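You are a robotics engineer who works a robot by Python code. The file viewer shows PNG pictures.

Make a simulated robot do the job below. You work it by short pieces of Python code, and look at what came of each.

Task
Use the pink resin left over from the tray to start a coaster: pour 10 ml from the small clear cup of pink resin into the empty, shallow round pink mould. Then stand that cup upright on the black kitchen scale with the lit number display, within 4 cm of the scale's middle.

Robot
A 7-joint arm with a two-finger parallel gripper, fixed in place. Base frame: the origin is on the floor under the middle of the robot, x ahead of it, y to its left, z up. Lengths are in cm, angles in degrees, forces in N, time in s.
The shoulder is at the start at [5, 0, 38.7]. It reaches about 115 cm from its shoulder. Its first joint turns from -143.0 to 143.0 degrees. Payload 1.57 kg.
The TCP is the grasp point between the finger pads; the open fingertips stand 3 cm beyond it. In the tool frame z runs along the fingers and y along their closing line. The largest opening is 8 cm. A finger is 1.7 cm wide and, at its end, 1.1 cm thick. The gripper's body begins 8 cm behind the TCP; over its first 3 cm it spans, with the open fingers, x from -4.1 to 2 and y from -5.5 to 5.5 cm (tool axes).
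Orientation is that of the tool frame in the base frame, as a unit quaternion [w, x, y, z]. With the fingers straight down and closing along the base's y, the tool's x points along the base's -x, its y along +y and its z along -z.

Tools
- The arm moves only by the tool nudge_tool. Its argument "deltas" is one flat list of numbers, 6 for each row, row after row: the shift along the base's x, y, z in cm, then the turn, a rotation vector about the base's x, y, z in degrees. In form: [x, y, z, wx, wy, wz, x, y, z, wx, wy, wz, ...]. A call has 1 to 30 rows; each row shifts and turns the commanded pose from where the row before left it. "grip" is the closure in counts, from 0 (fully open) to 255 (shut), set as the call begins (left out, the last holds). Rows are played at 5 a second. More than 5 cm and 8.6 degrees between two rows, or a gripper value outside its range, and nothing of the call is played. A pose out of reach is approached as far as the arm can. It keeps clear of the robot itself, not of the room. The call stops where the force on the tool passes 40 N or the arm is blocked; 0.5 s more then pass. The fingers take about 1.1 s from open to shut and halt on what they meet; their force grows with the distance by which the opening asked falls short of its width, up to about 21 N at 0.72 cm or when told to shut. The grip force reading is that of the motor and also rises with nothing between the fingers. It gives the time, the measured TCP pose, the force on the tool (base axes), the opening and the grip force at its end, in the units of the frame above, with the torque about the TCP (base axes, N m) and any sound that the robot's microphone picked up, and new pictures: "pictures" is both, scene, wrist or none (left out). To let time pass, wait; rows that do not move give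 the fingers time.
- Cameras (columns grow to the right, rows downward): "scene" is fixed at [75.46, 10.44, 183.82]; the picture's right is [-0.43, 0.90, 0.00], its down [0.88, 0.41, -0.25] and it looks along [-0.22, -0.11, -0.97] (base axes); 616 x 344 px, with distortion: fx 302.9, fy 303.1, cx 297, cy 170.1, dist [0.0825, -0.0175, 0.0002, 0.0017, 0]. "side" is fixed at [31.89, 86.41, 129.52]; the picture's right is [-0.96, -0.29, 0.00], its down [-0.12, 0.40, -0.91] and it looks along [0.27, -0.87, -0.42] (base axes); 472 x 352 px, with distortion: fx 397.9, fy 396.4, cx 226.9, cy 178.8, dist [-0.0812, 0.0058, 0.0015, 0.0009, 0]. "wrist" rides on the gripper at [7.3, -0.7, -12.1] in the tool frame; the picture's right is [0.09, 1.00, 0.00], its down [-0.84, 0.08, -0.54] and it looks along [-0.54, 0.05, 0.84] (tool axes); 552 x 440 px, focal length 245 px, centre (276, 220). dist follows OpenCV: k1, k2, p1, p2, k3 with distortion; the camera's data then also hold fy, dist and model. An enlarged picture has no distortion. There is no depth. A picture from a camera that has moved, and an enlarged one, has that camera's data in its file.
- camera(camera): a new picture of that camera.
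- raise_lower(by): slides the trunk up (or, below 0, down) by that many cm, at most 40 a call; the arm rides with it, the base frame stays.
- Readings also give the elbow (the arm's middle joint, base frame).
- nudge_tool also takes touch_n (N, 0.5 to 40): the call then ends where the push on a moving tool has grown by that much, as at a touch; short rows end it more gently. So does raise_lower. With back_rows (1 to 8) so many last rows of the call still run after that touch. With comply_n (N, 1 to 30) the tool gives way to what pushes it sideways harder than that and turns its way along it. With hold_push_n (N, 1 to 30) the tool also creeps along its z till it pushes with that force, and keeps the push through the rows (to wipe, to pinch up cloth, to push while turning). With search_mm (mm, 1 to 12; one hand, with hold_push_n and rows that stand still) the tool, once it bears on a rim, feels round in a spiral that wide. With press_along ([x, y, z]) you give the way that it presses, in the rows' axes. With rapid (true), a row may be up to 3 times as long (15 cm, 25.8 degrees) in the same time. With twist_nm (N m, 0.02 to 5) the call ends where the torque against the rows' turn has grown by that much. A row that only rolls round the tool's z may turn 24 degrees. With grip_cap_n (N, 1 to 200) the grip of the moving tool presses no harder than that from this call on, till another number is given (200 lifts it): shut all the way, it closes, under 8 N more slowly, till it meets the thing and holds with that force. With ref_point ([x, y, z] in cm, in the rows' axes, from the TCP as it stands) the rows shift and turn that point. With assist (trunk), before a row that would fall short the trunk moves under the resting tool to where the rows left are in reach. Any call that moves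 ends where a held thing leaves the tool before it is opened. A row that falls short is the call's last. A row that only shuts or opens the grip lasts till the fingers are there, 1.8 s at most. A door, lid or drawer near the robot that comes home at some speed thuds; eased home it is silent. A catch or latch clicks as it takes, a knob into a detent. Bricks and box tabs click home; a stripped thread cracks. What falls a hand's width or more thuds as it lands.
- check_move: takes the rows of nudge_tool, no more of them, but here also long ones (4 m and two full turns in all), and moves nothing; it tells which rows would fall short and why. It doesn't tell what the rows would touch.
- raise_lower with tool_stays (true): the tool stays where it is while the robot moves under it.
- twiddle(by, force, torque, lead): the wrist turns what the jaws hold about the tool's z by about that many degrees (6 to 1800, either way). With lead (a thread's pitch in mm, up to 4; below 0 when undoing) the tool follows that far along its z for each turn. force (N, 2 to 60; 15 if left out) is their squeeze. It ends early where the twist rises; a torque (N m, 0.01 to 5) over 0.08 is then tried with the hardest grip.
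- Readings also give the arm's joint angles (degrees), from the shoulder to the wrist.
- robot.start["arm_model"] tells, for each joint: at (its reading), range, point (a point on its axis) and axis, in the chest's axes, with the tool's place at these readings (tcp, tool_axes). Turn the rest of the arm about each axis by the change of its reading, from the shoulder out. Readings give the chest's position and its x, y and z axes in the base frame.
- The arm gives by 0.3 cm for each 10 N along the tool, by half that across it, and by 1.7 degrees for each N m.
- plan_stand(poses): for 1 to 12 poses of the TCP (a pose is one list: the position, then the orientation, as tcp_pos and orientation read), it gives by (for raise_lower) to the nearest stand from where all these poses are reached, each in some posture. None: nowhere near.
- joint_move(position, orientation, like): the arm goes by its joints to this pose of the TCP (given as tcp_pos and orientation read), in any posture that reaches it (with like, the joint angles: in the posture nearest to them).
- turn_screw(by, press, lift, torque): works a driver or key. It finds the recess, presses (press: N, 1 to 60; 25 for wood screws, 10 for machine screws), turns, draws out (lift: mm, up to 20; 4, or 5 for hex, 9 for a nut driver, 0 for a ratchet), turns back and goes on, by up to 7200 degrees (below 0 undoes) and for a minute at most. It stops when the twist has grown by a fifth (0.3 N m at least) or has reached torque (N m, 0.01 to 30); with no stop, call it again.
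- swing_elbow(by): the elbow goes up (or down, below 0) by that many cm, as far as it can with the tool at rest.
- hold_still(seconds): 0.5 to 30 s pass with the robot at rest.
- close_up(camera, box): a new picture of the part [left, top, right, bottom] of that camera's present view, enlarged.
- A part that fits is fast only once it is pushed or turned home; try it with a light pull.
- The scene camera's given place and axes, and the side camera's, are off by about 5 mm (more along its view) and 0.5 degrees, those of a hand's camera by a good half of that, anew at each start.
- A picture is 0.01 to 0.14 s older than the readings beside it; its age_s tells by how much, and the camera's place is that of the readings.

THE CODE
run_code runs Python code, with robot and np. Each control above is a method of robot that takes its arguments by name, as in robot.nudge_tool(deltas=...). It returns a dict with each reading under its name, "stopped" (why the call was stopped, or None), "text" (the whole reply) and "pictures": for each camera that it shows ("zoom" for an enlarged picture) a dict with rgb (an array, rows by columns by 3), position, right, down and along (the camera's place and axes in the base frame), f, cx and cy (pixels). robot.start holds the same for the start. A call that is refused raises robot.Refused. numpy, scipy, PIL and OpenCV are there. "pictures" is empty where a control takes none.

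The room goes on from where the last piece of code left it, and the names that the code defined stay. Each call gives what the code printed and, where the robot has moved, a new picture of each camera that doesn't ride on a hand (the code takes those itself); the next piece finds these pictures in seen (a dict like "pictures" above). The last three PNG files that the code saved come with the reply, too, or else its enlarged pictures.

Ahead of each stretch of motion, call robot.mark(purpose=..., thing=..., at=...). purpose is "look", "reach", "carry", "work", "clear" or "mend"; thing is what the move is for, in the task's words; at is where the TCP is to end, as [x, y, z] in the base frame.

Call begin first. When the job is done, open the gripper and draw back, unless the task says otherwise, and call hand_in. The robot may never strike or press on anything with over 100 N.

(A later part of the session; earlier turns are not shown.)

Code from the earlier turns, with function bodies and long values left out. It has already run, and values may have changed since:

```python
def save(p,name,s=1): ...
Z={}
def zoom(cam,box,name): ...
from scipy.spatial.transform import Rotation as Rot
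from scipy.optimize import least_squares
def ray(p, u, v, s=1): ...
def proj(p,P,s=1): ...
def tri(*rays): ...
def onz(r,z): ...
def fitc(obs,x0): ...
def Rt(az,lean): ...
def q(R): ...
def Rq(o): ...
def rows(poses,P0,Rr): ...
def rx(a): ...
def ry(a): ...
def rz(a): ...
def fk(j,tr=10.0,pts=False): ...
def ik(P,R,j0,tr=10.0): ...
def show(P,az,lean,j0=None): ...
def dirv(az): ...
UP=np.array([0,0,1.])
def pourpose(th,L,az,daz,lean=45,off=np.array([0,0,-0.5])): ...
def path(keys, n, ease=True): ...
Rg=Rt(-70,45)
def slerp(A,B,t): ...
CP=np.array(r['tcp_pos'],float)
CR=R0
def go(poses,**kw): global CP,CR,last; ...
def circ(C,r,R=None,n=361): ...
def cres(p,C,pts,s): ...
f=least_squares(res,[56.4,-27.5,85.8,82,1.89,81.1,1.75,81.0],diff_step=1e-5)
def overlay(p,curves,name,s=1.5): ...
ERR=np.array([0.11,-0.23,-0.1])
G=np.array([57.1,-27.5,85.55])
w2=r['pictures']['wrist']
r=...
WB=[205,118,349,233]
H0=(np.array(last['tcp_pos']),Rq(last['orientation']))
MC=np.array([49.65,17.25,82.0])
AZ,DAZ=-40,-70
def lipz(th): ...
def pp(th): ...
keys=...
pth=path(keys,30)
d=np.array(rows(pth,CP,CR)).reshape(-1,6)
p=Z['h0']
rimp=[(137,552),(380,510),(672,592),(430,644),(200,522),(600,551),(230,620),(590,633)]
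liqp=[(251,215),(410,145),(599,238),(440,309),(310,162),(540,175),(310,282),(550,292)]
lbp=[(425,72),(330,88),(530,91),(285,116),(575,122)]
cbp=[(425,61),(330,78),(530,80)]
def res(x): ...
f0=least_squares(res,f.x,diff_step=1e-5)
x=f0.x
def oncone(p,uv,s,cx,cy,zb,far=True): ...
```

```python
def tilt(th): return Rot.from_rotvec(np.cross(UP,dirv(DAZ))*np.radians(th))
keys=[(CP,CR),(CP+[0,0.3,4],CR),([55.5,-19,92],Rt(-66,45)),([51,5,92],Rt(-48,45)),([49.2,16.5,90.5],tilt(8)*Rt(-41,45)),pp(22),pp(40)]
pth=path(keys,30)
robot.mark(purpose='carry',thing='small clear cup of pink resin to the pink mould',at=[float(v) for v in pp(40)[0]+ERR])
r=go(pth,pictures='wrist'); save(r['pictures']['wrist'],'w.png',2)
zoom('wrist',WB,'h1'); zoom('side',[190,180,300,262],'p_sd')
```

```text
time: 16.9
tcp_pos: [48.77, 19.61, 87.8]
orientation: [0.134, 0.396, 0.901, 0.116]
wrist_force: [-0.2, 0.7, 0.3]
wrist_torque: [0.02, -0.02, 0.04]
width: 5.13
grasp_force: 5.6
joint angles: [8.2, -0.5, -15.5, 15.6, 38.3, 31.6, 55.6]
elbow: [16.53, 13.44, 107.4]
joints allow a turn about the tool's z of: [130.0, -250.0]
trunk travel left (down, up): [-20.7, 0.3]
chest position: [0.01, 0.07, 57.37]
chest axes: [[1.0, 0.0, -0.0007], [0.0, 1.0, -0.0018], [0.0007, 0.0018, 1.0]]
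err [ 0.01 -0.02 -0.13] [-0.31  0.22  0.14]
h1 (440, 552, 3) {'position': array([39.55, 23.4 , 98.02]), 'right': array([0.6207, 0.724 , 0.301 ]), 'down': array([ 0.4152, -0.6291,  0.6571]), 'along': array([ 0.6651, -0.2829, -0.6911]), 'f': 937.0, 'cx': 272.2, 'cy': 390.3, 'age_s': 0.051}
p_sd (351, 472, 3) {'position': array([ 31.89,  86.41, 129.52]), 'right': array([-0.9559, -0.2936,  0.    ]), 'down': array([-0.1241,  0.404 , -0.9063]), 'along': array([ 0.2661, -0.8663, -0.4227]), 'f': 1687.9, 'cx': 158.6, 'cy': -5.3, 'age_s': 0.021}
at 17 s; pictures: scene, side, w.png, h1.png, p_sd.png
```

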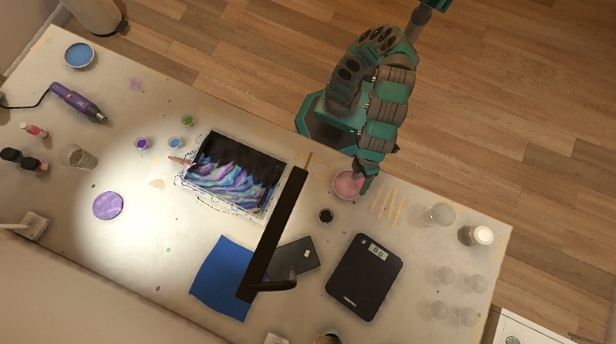

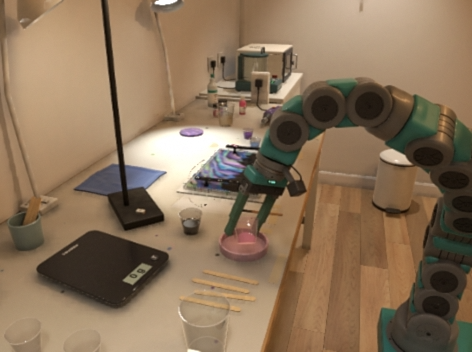

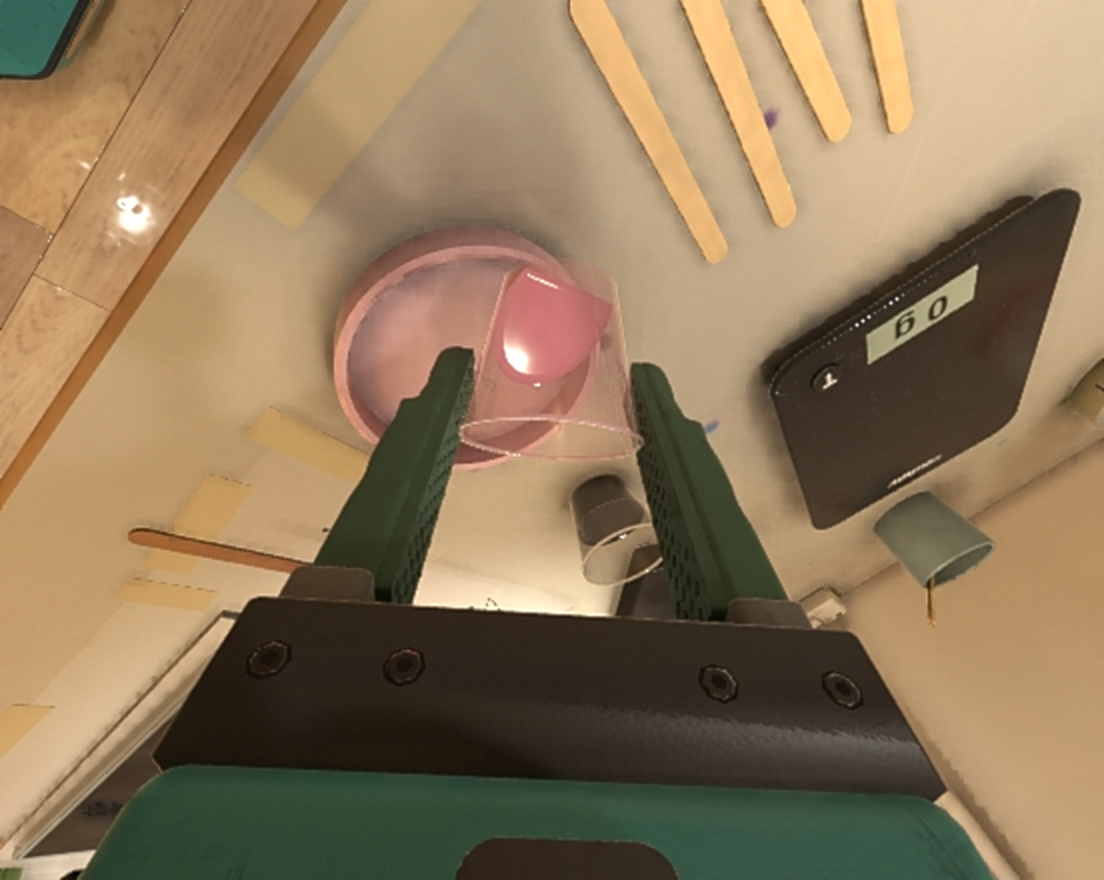

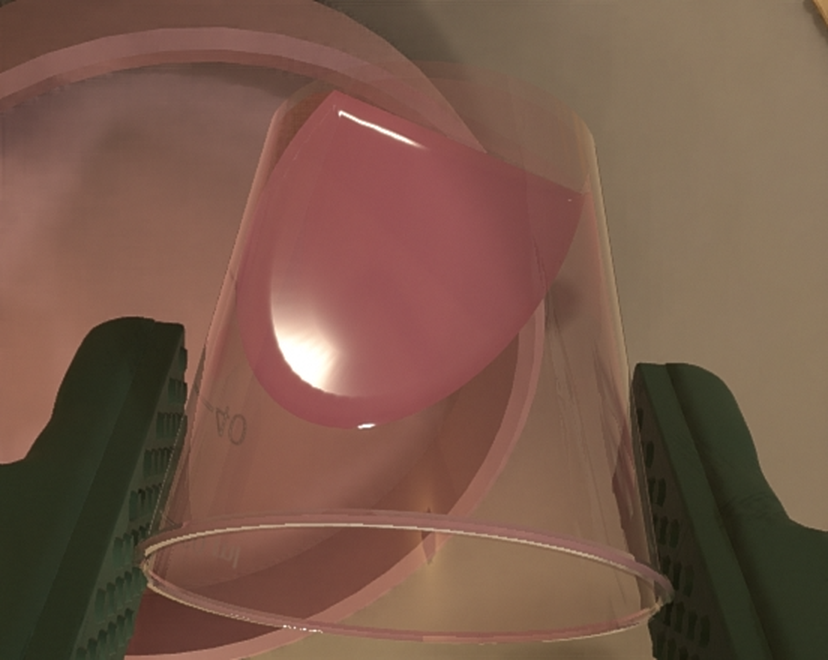

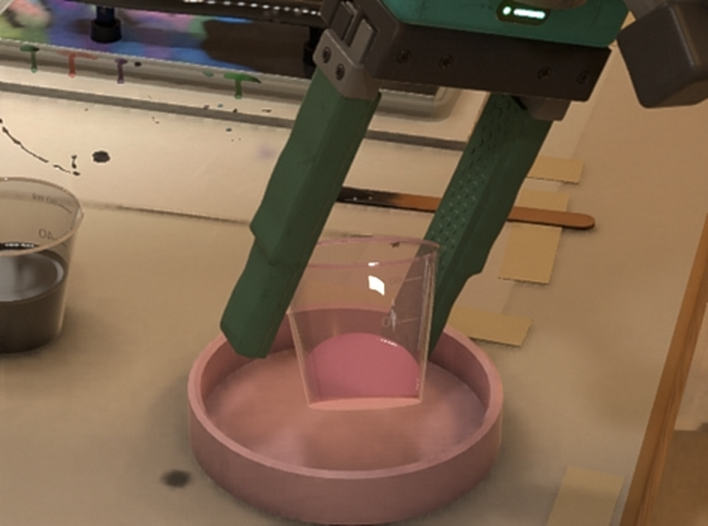

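```python
# cup frame in tool frame (origin: inner bottom centre)
Cb_t=H0[1].inv().apply(np.array([f0.x[0],f0.x[1],f0.x[5]])-H0[0]); Rc_t=H0[1].inv()
R0c,KC,HC=1.731,0.165,4.8
def cupframe():
    P=np.array(last['tcp_pos']); R=Rq(last['orientation']); return P+R.apply(Cb_t), R*Rc_t
g=np.mgrid[-2.6:2.6:0.04,-2.6:2.6:0.04,0.01:HC:0.02].reshape(3,-1).T; g=g[np.hypot(g[:,0],g[:,1])<R0c+KC*g[:,2]]; dv=.04*.04*.02
def vol(n,h): return ((g@n)<h).sum()*dv
def outline(n,h):
    th=np.linspace(0,2*np.pi,721); e=n[0]*np.cos(th)+n[1]*np.sin(th)
    den=n[2]+KC*e; z=(h-R0c*e)/np.where(np.abs(den)<1e-6,1e-6,den)
    ok=(z>=0)&(z<=HC); r=R0c+KC*z
    X=np.stack([r*np.cos(th),r*np.sin(th),z],-1)[ok]
    a=np.cross(n,[0,0,1]); a=a/np.linalg.norm(a) ; b=np.cross(n,a); c=X.mean(0); X=X[np.argsort(np.arctan2((X-c)@b,(X-c)@a))]
    X=np.r_[X,X[:1]]; s=np.r_[0,np.cumsum(np.linalg.norm(np.diff(X,axis=0),axis=1))]; t=np.linspace(0,s[-1],721)
    return np.stack([np.interp(t,s,X[:,i]) for i in range(3)],-1)
def fitvol(p,pts,name='ov.png'):
    C,R=cupframe(); n=R.inv().apply(UP); best=[]
    for h in np.arange((g@n).min()+0.03,1.5,0.01):
        try: uv=proj(p,C+R.apply(outline(n,h)),1.5)
        except Exception: continue
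        best.append((np.mean([np.linalg.norm(uv-np.array(a),axis=1).min()**2 for a in pts])**.5,h))
    e,h=min(best); overlay(p,[C+R.apply(outline(n,h))],name)
    print('tilt',np.degrees(np.arccos(n[2])).round(1),'rms',round(e,1),'h',round(h,2),'vol',round(vol(n,h),2)); return vol(n,h)
print('upright vol',vol(UP,f0.x[3]-f0.x[5]))
fitvol(Z['h1'],[(335,90),(583,195),(460,142),(355,429),(238,290),(280,155),(520,335),(270,395),(440,404)])
for th in range(50,82,2):
    n=np.array([-np.sin(np.radians(th)),0,np.cos(np.radians(th))]); print(th,round(vol(n,n@[R0c+KC*HC,0,HC]),2),end='; ')
C,R=cupframe(); rim=C+R.apply(circ([0,0,HC],2.7)); L=rim[rim[:,2].argmin()]; print('lip',L)
overlay(r['pictures']['wrist'],[circ(MC,5.3),np.array([L,[L[0],L[1],80.6]])],'w.png',2)
```

```text
upright vol 9.220000000000002
tilt 39.8 rms 11.8 h 0.58 vol 9.24
50 23.17; 52 20.83; 54 18.57; 56 16.4; 58 14.36; 60 12.4; 62 10.57; 64 8.86; 66 7.27; 68 5.81; 70 4.47; 72 3.25; 74 2.19; 76 1.27; 78 0.55; 80 0.06; lip [49.73222439 17.35817902 86.23405923]
at 17 s; pictures: ov.png, w.png
```

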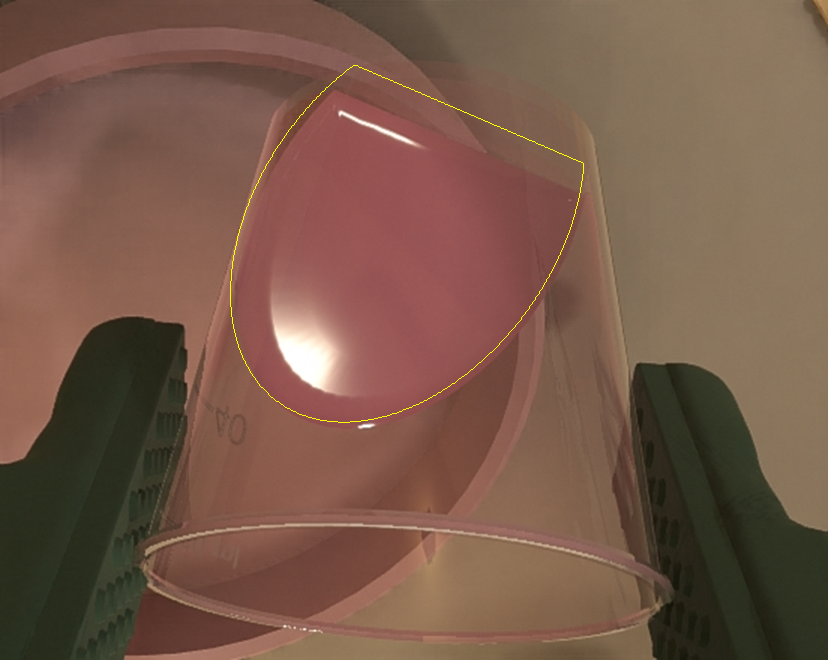

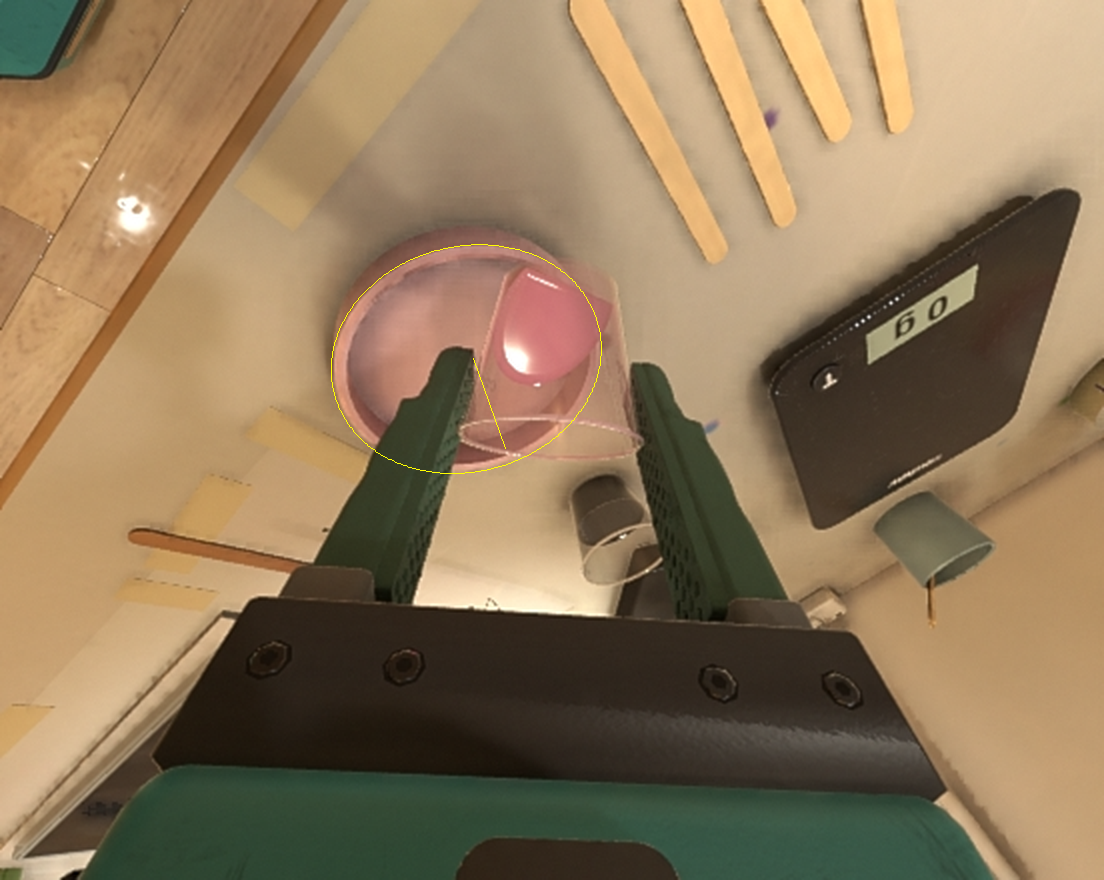

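```python
ths=list(np.interp(np.arange(1,31),[0,1,7,9,30],[40,42,60,63,78]))
robot.mark(purpose='work',thing='pour pink resin from the small clear cup into the pink mould',at=[float(v) for v in pp(78)[0]+ERR])
r=go([pp(t) for t in ths],pictures='wrist')
if r:
    save(r['pictures']['wrist'],'w.png',2)
    zoom('wrist',WB,'h2'); zoom('side',[190,190,300,272],'p_sd')
```

```text
time: 23.3
tcp_pos: [49.26, 18.19, 87.53]
orientation: [-0.094, 0.431, 0.83, 0.341]
wrist_force: [0.3, -0.8, -0.2]
wrist_torque: [-0.01, 0.02, -0.04]
width: 5.12
grasp_force: 4.9
joint angles: [7.2, 1.5, -2.5, 19.5, 46.3, 30.6, 52.1]
elbow: [21.8, 0.39, 107.84]
joints allow a turn about the tool's z of: [130.0, -260.0]
trunk travel left (down, up): [-20.7, 0.3]
chest position: [0.04, 0.04, 57.19]
chest axes: [[1.0, 0.0, -0.0009], [0.0, 1.0, -0.0011], [0.0009, 0.0011, 1.0]]
err [ 0.03 -0.14  0.02] [-0.3   0.14 -0.05]
h2 (440, 552, 3) {'position': array([42.5 , 14.79, 99.48]), 'right': array([0.719 , 0.455 , 0.5254]), 'down': array([ 0.496 , -0.8654,  0.0711]), 'along': array([ 0.4871,  0.2095, -0.8479]), 'f': 937.0, 'cx': 272.2, 'cy': 390.3, 'age_s': 0.049}
p_sd (351, 472, 3) {'position': array([ 31.89,  86.41, 129.52]), 'right': array([-0.9559, -0.2936,  0.    ]), 'down': array([-0.1241,  0.404 , -0.9063]), 'along': array([ 0.2661, -0.8663, -0.4227]), 'f': 1686.0, 'cx': 158.7, 'cy': -47.9, 'age_s': 0.02}
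at 24 s; pictures: scene, side, w.png, h2.png, p_sd.png
```

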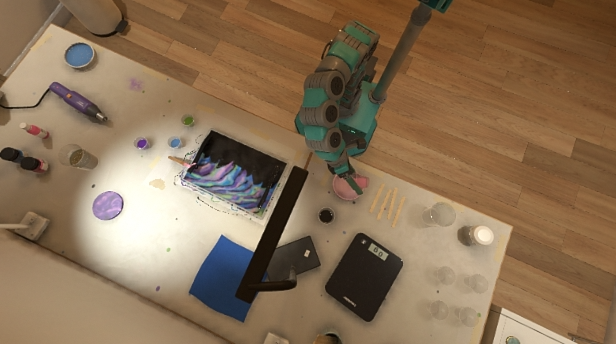

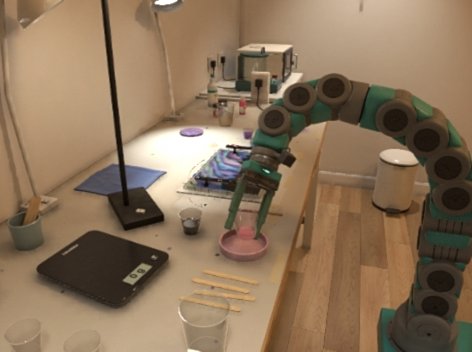

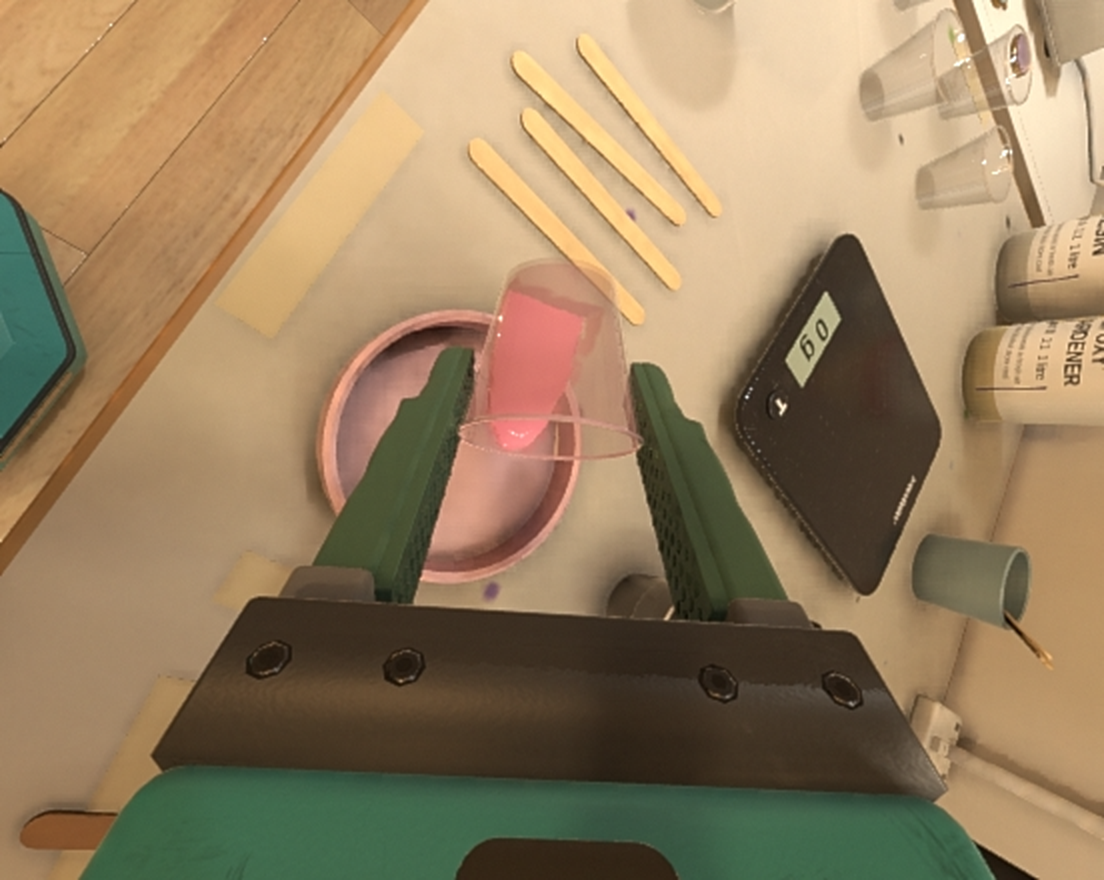

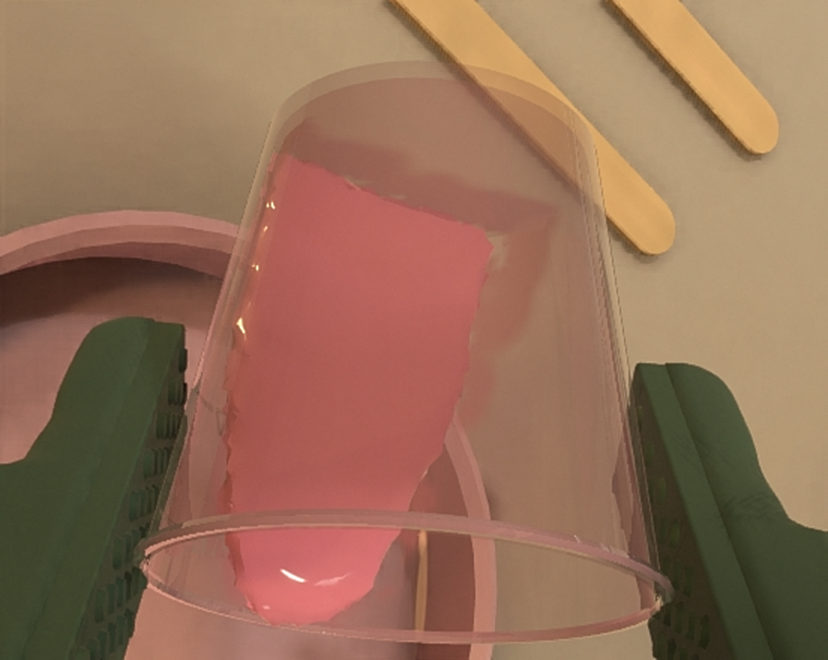

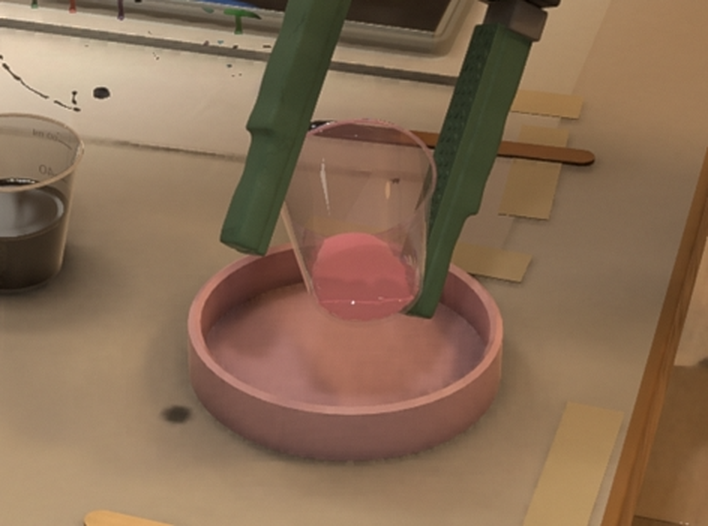

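```python
robot.mark(purpose='work',thing='pour pink resin from the small clear cup into the pink mould',at=[float(v) for v in pp(98)[0]+ERR])
r=go([pp(t) for t in np.linspace(78,98,15)[1:]],pictures='wrist')
if r:
    save(r['pictures']['wrist'],'w.png',2)
    zoom('wrist',[150,118,370,293],'h3'); zoom('side',[190,190,300,272],'p_sd')
```

```text
time: 26.9
tcp_pos: [49.56, 17.27, 87.32]
orientation: [-0.212, 0.43, 0.755, 0.448]
wrist_force: [-0.8, 0.2, 0.1]
wrist_torque: [-0.01, 0.02, -0.01]
width: 5.11
grasp_force: 4.5
joint angles: [6.5, 2.7, 5.1, 21.7, 49.1, 29.9, 49.4]
elbow: [24.57, -6.81, 105.27]
joints allow a turn about the tool's z of: [130.0, -260.0]
trunk travel left (down, up): [-20.7, 0.3]
chest position: [0.06, 0.01, 57.18]
chest axes: [[1.0, 0.0, -0.0012], [0.0, 1.0, -0.0007], [0.0012, 0.0007, 1.0]]
err [ 0.01 -0.18 -0.12] [-0.06  0.07 -0.14]
h3 (440, 552, 3) {'position': array([44.22, 10.14, 98.3 ]), 'right': array([0.7853, 0.2716, 0.5563]), 'down': array([ 0.4824, -0.8317, -0.275 ]), 'along': array([ 0.388 ,  0.4843, -0.7842]), 'f': 614.5, 'cx': 316.1, 'cy': 256.4, 'age_s': 0.052}
p_sd (351, 472, 3) {'position': array([ 31.89,  86.41, 129.52]), 'right': array([-0.9559, -0.2936,  0.    ]), 'down': array([-0.1241,  0.404 , -0.9063]), 'along': array([ 0.2661, -0.8663, -0.4227]), 'f': 1686.0, 'cx': 158.7, 'cy': -47.9, 'age_s': 0.019}
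at 28 s; pictures: scene, side, w.png, h3.png, p_sd.png
```

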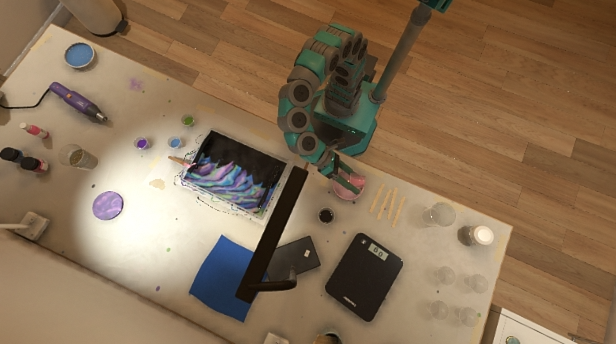

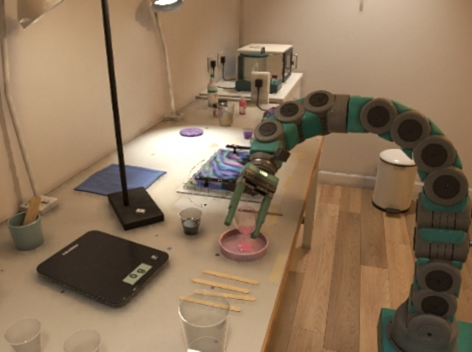

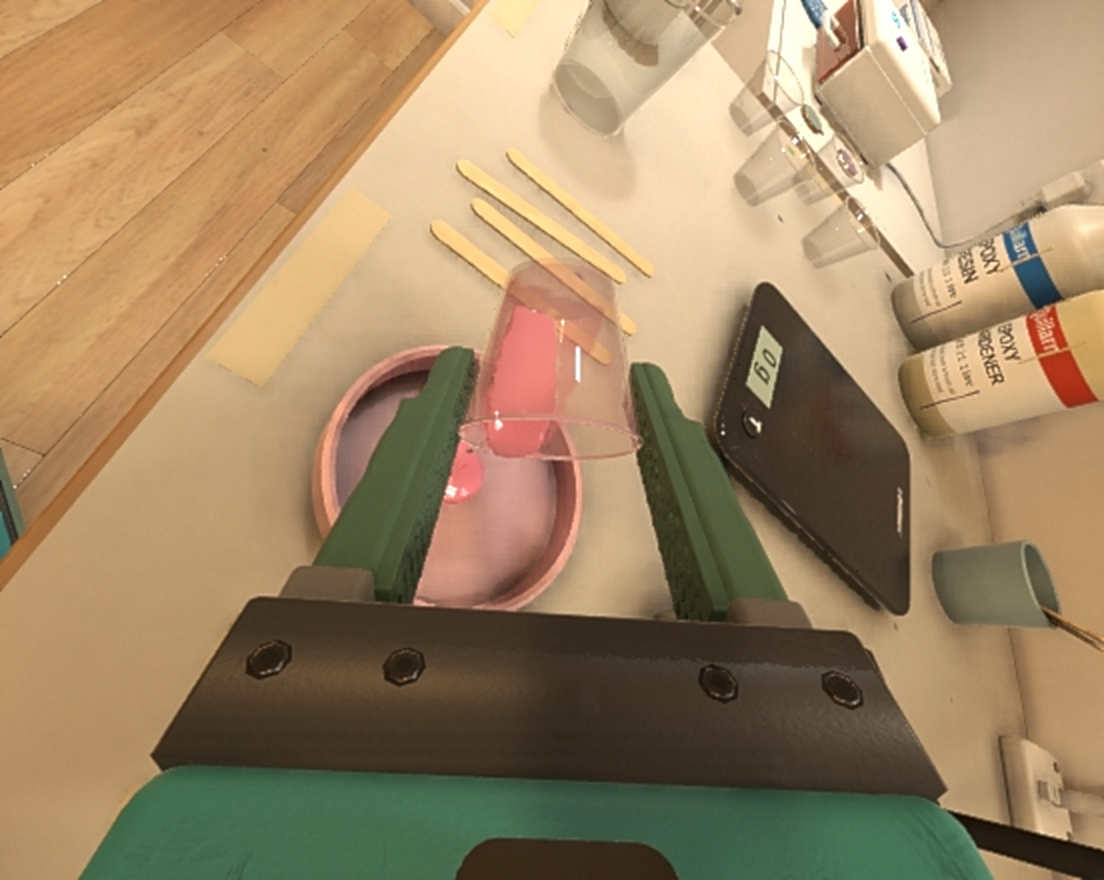

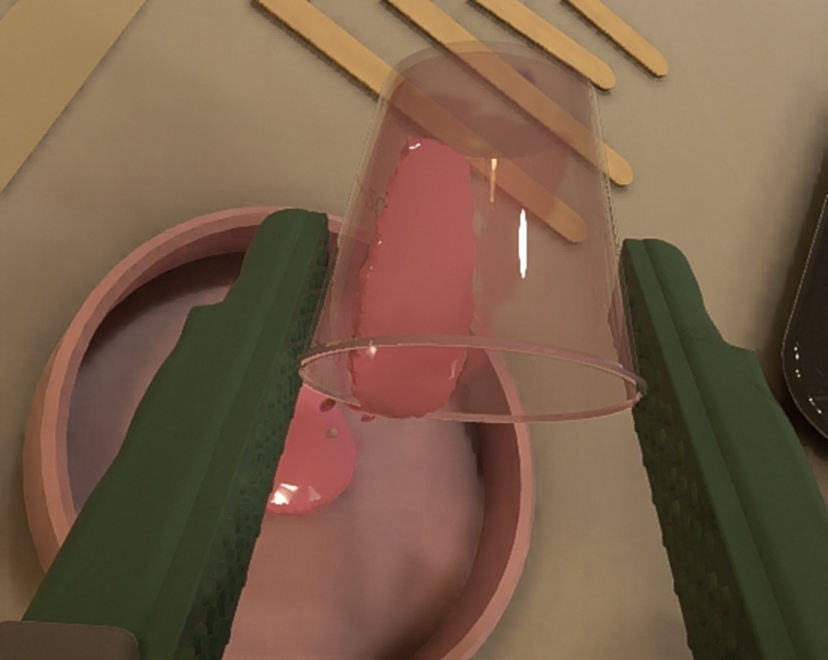

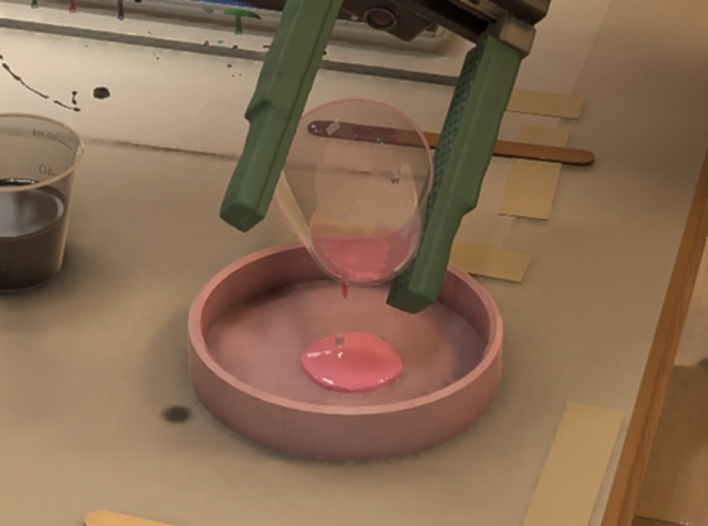

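```python
body=np.array([[x,y,z] for x in(-4.1,2) for y in(-5.5,5.5) for z in(-8,-11)]+[[x,y,z] for x in(-5,5) for y in(-5,5) for z in(-15,-25)])
for th in (110,118,130,140):
    P,R=pp(th); B=P+R.apply(body); print(th,B[B[:,2].argmin()].round(1))
robot.mark(purpose='work',thing='pour pink resin from the small clear cup into the pink mould',at=[float(v) for v in pp(118)[0]+ERR])
r=go([pp(t) for t in np.linspace(98,118,11)[1:]],pictures='wrist')
if r:
    print(robot.hold_still(seconds=3)['text'])
    zoom('wrist',[150,118,370,293],'h3'); zoom('side',[205,205,283,263],'p_sd'); zoom('scene',[305,160,395,211],'p_sc')
```

```text
110 [46.7  7.4 84. ]
118 [46.6  7.5 82.8]
130 [47.2  1.  80.6]
140 [46.7 -8.  76.6]
time: 30.3
tcp_pos: [49.66, 16.52, 87.13]
orientation: [-0.324, 0.413, 0.659, 0.538]
wrist_force: [0.0, -0.6, 0.0]
wrist_torque: [-0.03, 0.03, 0.0]
width: 5.11
grasp_force: 4.9
joint angles: [5.9, 4.0, 12.7, 24.0, 51.7, 29.5, 45.7]
elbow: [26.92, -12.71, 100.51]
joints allow a turn about the tool's z of: [130.0, -240.0]
trunk travel left (down, up): [-20.7, 0.3]
chest position: [0.05, -0.0, 57.19]
chest axes: [[1.0, 0.0, -0.0011], [0.0, 1.0, -0.0005], [0.0011, 0.0005, 1.0]]
err [-0.21 -0.06 -0.02] [-0.11 -0.03  0.18]
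time: 33.3
tcp_pos: [49.7, 16.51, 87.1]
orientation: [-0.324, 0.413, 0.659, 0.538]
wrist_force: [-0.3, -0.4, 0.0]
mean force: [-0.13, -0.1, -0.13]
wrist_torque: [-0.01, 0.01, 0.0]
width: 5.11
grasp_force: 4.7
joint angles: [5.8, 4.0, 12.7, 23.9, 51.7, 29.5, 45.7]
elbow: [26.92, -12.71, 100.51]
trunk travel left (down, up): [-20.7, 0.3]
chest position: [0.06, -0.0, 57.19]
chest axes: [[1.0, 0.0, -0.0012], [0.0, 1.0, -0.0005], [0.0012, 0.0005, 1.0]]
h3 (440, 552, 3) {'position': array([45.72,  5.96, 95.73]), 'right': array([0.8483, 0.0996, 0.5202]), 'down': array([ 0.4365, -0.6876, -0.5803]), 'along': array([ 0.2999,  0.7193, -0.6267]), 'f': 614.5, 'cx': 316.1, 'cy': 256.4, 'age_s': 0.047}
p_sd (351, 472, 3) {'position': array([ 31.89,  86.41, 129.52]), 'right': array([-0.9559, -0.2936,  0.    ]), 'down': array([-0.1241,  0.404 , -0.9063]), 'along': array([ 0.2661, -0.8663, -0.4227]), 'f': 2382.1, 'cx': 133.1, 'cy': -157.5, 'age_s': 0.018}
p_sc (346, 616, 3) {'position': array([ 75.46,  10.44, 183.82]), 'right': array([-0.4283,  0.9036,  0.    ]), 'down': array([ 0.8753,  0.4149, -0.2485]), 'along': array([-0.2245, -0.1064, -0.9686]), 'f': 2063.3, 'cx': -49.6, 'cy': 68.6, 'age_s': 0.051}
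at 33 s; pictures: scene, side, h3.png, p_sd.png, p_sc.png
```

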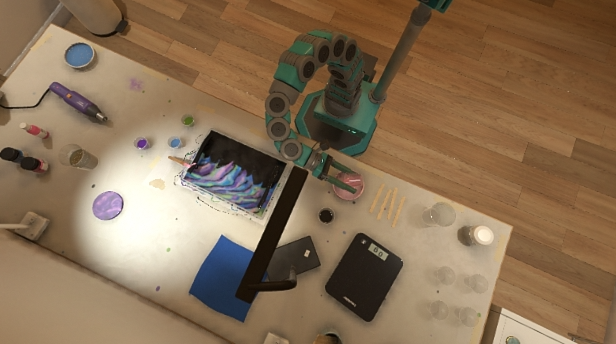

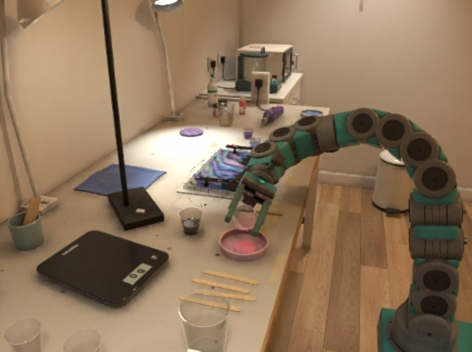

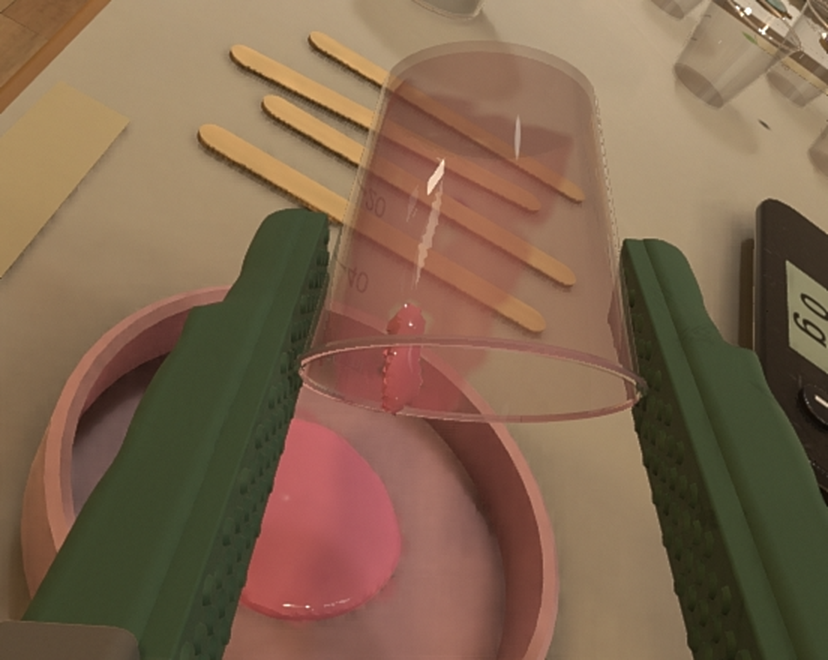

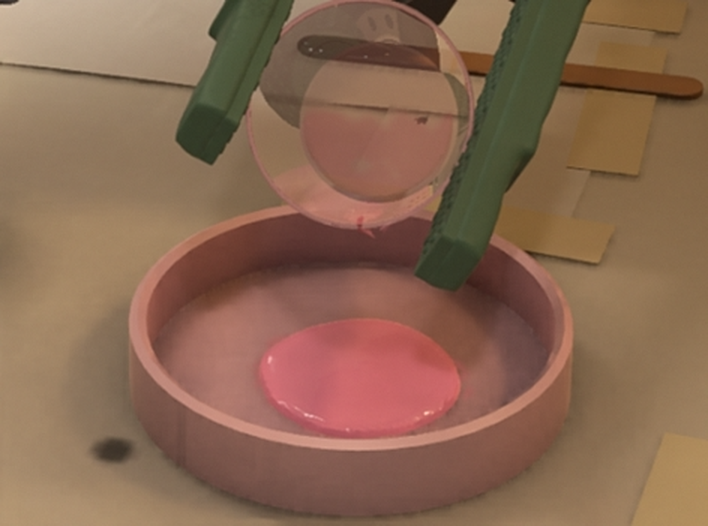

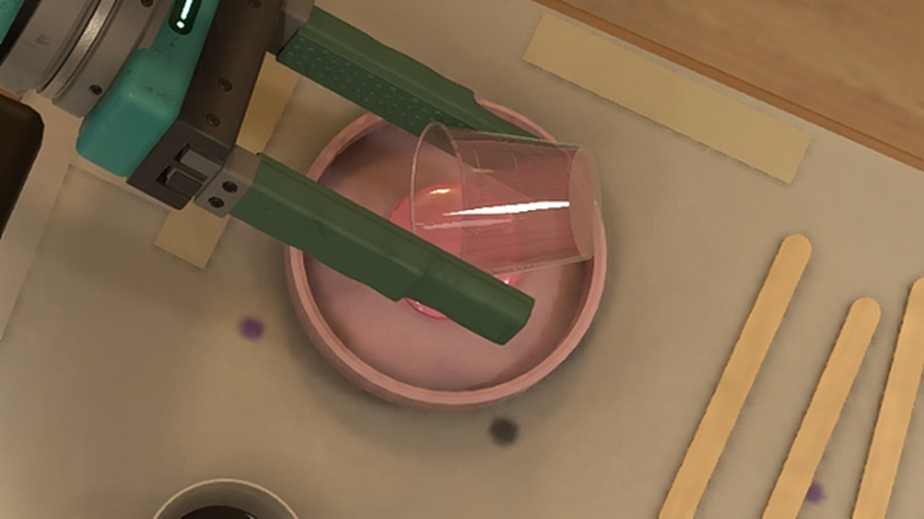

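```python
print(robot.hold_still(seconds=7)['text'])
zoom('wrist',[150,118,370,293],'h3'); zoom('side',[205,205,283,263],'p_sd')
```

```text
time: 40.3
tcp_pos: [49.7, 16.51, 87.1]
orientation: [-0.324, 0.414, 0.659, 0.538]
wrist_force: [-0.7, -0.5, 1.0]
mean force: [-0.03, 0.01, -0.08]
wrist_torque: [-0.01, 0.02, 0.0]
width: 5.11
grasp_force: 4.4
joint angles: [5.8, 4.0, 12.7, 23.9, 51.7, 29.5, 45.7]
elbow: [26.92, -12.71, 100.51]
trunk travel left (down, up): [-20.7, 0.3]
chest position: [0.06, -0.0, 57.19]
chest axes: [[1.0, 0.0, -0.0012], [0.0, 1.0, -0.0005], [0.0012, 0.0005, 1.0]]
h3 (440, 552, 3) {'position': array([45.72,  5.97, 95.73]), 'right': array([0.8483, 0.0996, 0.5201]), 'down': array([ 0.4365, -0.6875, -0.5803]), 'along': array([ 0.2999,  0.7193, -0.6267]), 'f': 614.5, 'cx': 316.1, 'cy': 256.4, 'age_s': 0.046}
p_sd (351, 472, 3) {'position': array([ 31.89,  86.41, 129.52]), 'right': array([-0.9559, -0.2936,  0.    ]), 'down': array([-0.1241,  0.404 , -0.9063]), 'along': array([ 0.2661, -0.8663, -0.4227]), 'f': 2382.1, 'cx': 133.1, 'cy': -157.5, 'age_s': 0.05}
at 40 s; pictures: scene, side, h3.png, p_sd.png
```

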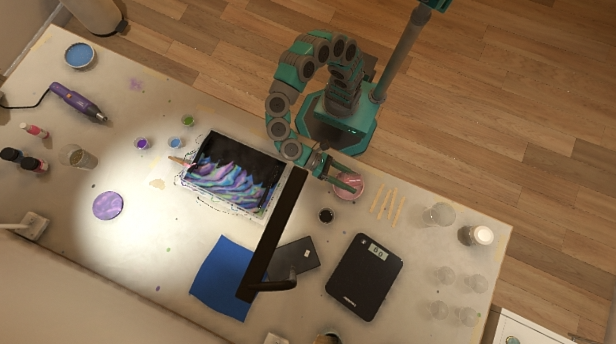

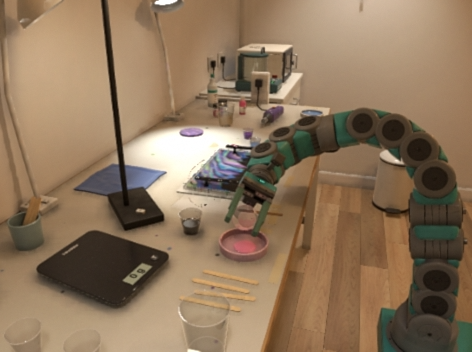

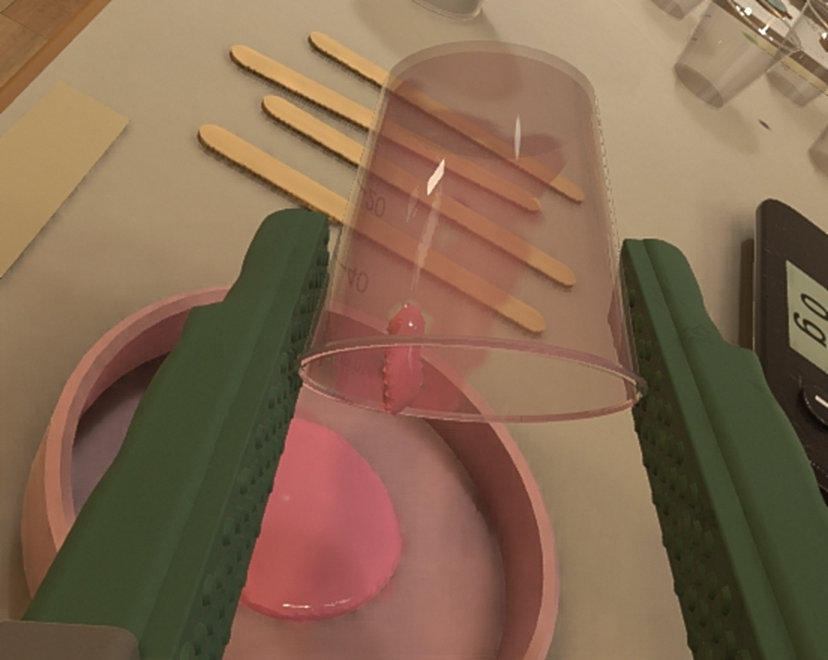

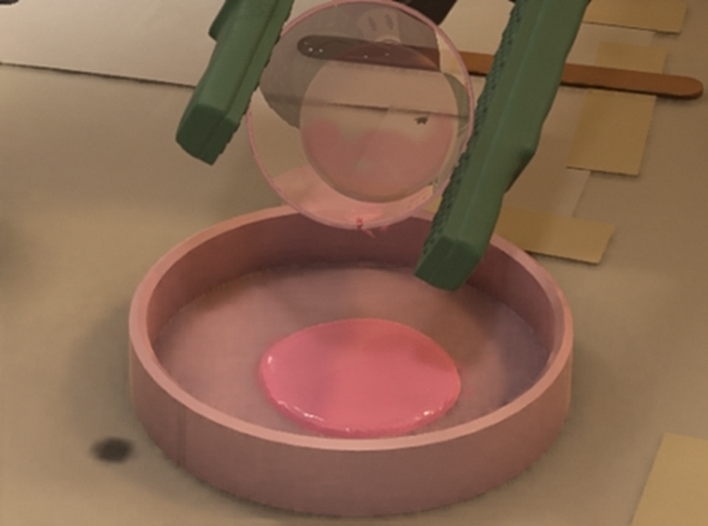

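```python
SC=np.array([74.4,32.8,82.3]); AZS=0
def sm(t): t=np.clip(t,0,1); return t*t*(3-2*t)
def ez(t): t=np.clip(t,0,1); return 0.45*t+0.55*sm(t)
PS=SC+[0,0,4.45+1.8]; PU=pp(0)[0]
pth=[]
for i in range(1,31):
    th=118*(1-ez(i/19)); P,R=pp(th); s=sm((i-14)/16)
    pth.append((P+(PS-PU)*s+UP*1.5*np.sin(np.pi*s), Rot.from_euler('z',(AZS-AZ)*s,degrees=True)*R))
d=np.array(rows(pth,CP,CR)).reshape(-1,6); print(np.linalg.norm(d[:,:3],axis=1).round(1),np.linalg.norm(d[:,3:],axis=1).round(1))
robot.mark(purpose='carry',thing='small clear cup to the black kitchen scale',at=[float(v) for v in SC+[0,0,4.45]])
r=go(pth,pictures='wrist')
if r:
    w5=r['pictures']['wrist']; save(w5,'w.png',2)
    zoom('scene',[305,222,480,330],'s_sc2'); zoom('side',[25,190,185,310],'s_sd2')
```

```text
[0.2 0.2 0.3 0.3 0.3 0.3 0.3 0.3 0.3 0.3 0.3 0.3 0.3 0.3 0.5 1.  1.5 1.9
 2.2 2.4 2.6 2.7 2.7 2.6 2.5 2.2 1.9 1.4 0.9 0.3] [3.3 4.3 5.1 5.9 6.5 7.  7.4 7.7 7.9 7.9 7.9 7.7 7.4 7.  6.5 6.  5.5 5.
 4.5 3.4 3.6 3.7 3.7 3.6 3.4 3.  2.6 2.  1.3 0.4]
time: 46.9
tcp_pos: [74.43, 32.59, 88.55]
orientation: [0.382, 0.0, 0.924, -0.001]
wrist_force: [-0.4, 0.3, 0.7]
wrist_torque: [0.01, -0.02, -0.01]
width: 5.11
grasp_force: 5.0
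joint angles: [-5.3, 18.0, -15.1, -3.5, -7.8, 32.7, 32.8]
elbow: [39.58, 19.38, 94.57]
joints allow a turn about the tool's z of: [160.0, -200.0]
trunk travel left (down, up): [-20.7, 0.3]
chest position: [0.1, 0.16, 57.33]
chest axes: [[1.0, -0.0001, -0.0023], [0.0001, 1.0, -0.0025], [0.0023, 0.0025, 1.0]]
err [ 0.03 -0.21  0.  ] [-0.11  0.08 -0.04]
s_sc2 (346, 616, 3) {'position': array([ 75.46,  10.44, 183.82]), 'right': array([-0.4283,  0.9036,  0.    ]), 'down': array([ 0.8753,  0.4149, -0.2485]), 'along': array([-0.2245, -0.1064, -0.9686]), 'f': 988.8, 'cx': 5.6, 'cy': -164.4, 'age_s': 0.038}
s_sd2 (351, 472, 3) {'position': array([ 31.89,  86.41, 129.52]), 'right': array([-0.9559, -0.2936,  0.    ]), 'down': array([-0.1241,  0.404 , -0.9063]), 'along': array([ 0.2661, -0.8663, -0.4227]), 'f': 1122.4, 'cx': 589.0, 'cy': -31.9, 'age_s': 0.042}
at 48 s; pictures: scene, side, w.png, s_sc2.png, s_sd2.png
```

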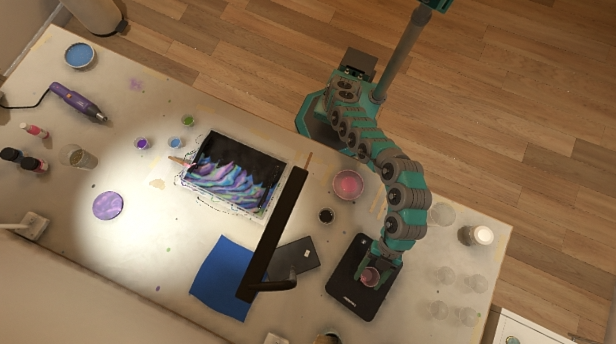

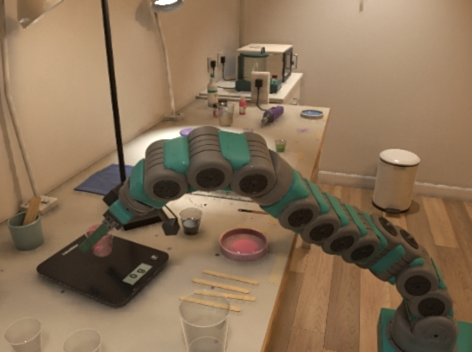

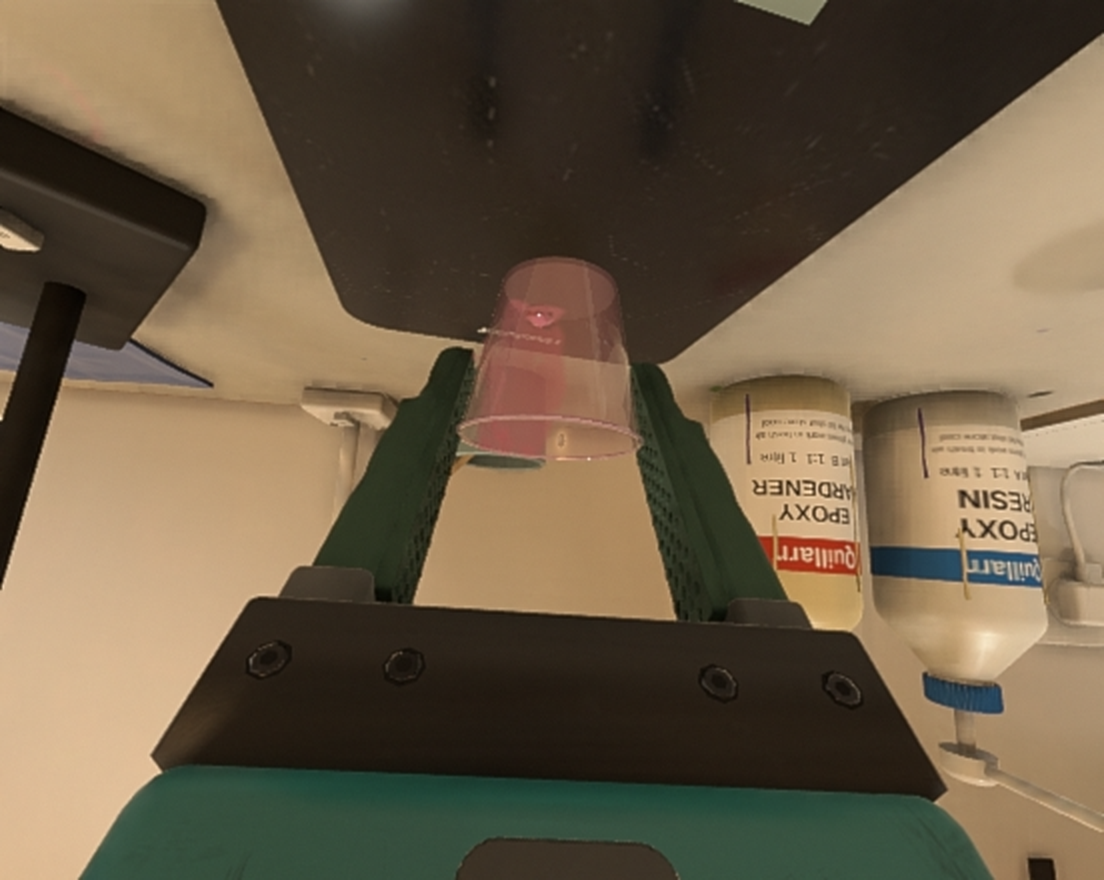

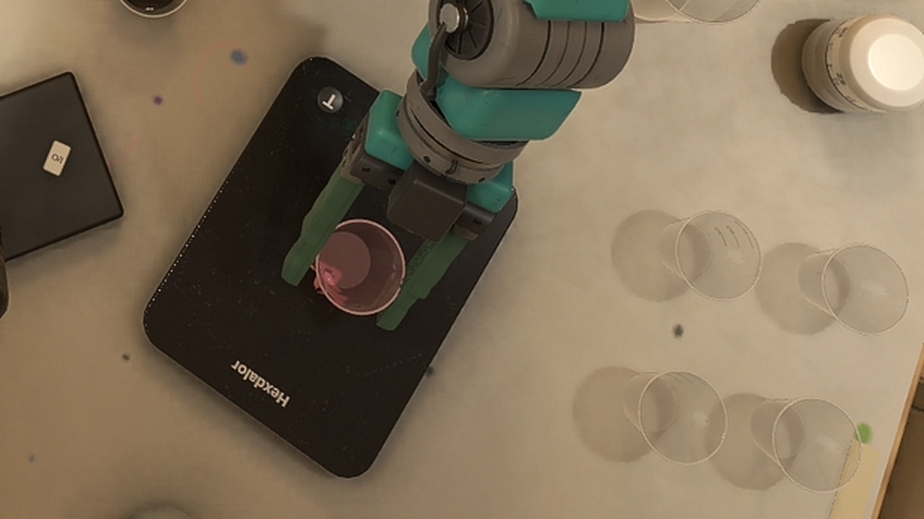

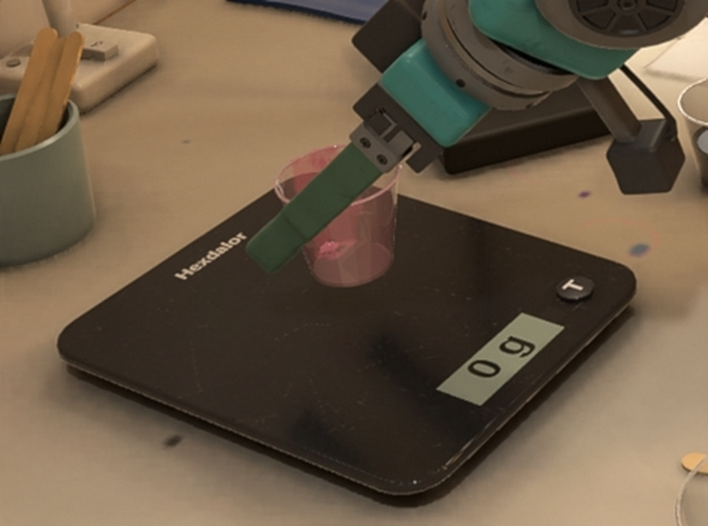

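```python
b=tri(ray(Z['s_sc2'],343,258,1.5),ray(Z['s_sd2'],353,264,1.5)); print('bottom',b)
t=tri(ray(Z['s_sc2'],359,267,1.5),ray(Z['s_sd2'],337,177,1.5)); print('rim',t)
gap=b[0][2]-82.1; print('gap',gap)
if 1.2<gap<2.5:
    robot.mark(purpose='carry',thing='small clear cup onto the black kitchen scale',at=[74.4,32.7,float(88.55-gap)])
    tgt=CP+[0,0.1,-(gap+0.05)]
    fr=[.15,.35,.55,.7,.82,.9,.96,1,1,1]
    r=go([(CP+(tgt-CP)*k,CR) for k in fr],touch_n=2.5,pictures='none')
    zoom('side',[25,190,185,310],'s_sd2'); zoom('wrist',WB,'h5')
```

```text
bottom (array([73.35, 33.  , 84.45]), [0.12, 0.12])
rim (array([73.49, 33.01, 89.06]), [0.08, 0.08])
gap 2.3500000000000085
time: 49.8
tcp_pos: [74.37, 32.92, 85.94]
orientation: [0.382, 0.0, 0.924, 0.0]
wrist_force: [-0.4, 0.1, 0.4]
mean force: [0.1, -0.28, 0.13]
wrist_torque: [-0.02, 0.01, -0.01]
width: 5.11
grasp_force: 4.7
joint angles: [-7.0, 14.7, -14.5, 2.8, -3.9, 27.3, 34.6]
elbow: [36.96, 19.67, 97.0]
joints allow a turn about the tool's z of: [140.0, -200.0]
trunk travel left (down, up): [-20.7, 0.3]
chest position: [0.09, 0.16, 57.3]
chest axes: [[1.0, 0.0, -0.0021], [0.0, 1.0, -0.0025], [0.0021, 0.0025, 1.0]]
err [-0.03  0.02 -0.21] [0.   0.08 0.  ]
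s_sd2 (351, 472, 3) {'position': array([ 31.89,  86.41, 129.52]), 'right': array([-0.9559, -0.2936,  0.    ]), 'down': array([-0.1241,  0.404 , -0.9063]), 'along': array([ 0.2661, -0.8663, -0.4227]), 'f': 1122.4, 'cx': 589.0, 'cy': -31.9, 'age_s': 0.021}
h5 (440, 552, 3) {'position': array([60.59, 32.07, 89.52]), 'right': array([-0.0654,  0.9955, -0.0677]), 'down': array([0.2101, 0.0801, 0.9744]), 'along': array([ 0.9755,  0.0495, -0.2144]), 'f': 937.0, 'cx': 272.2, 'cy': 390.3, 'age_s': 0.037}
at 50 s; pictures: scene, side, s_sd2.png, h5.png
```

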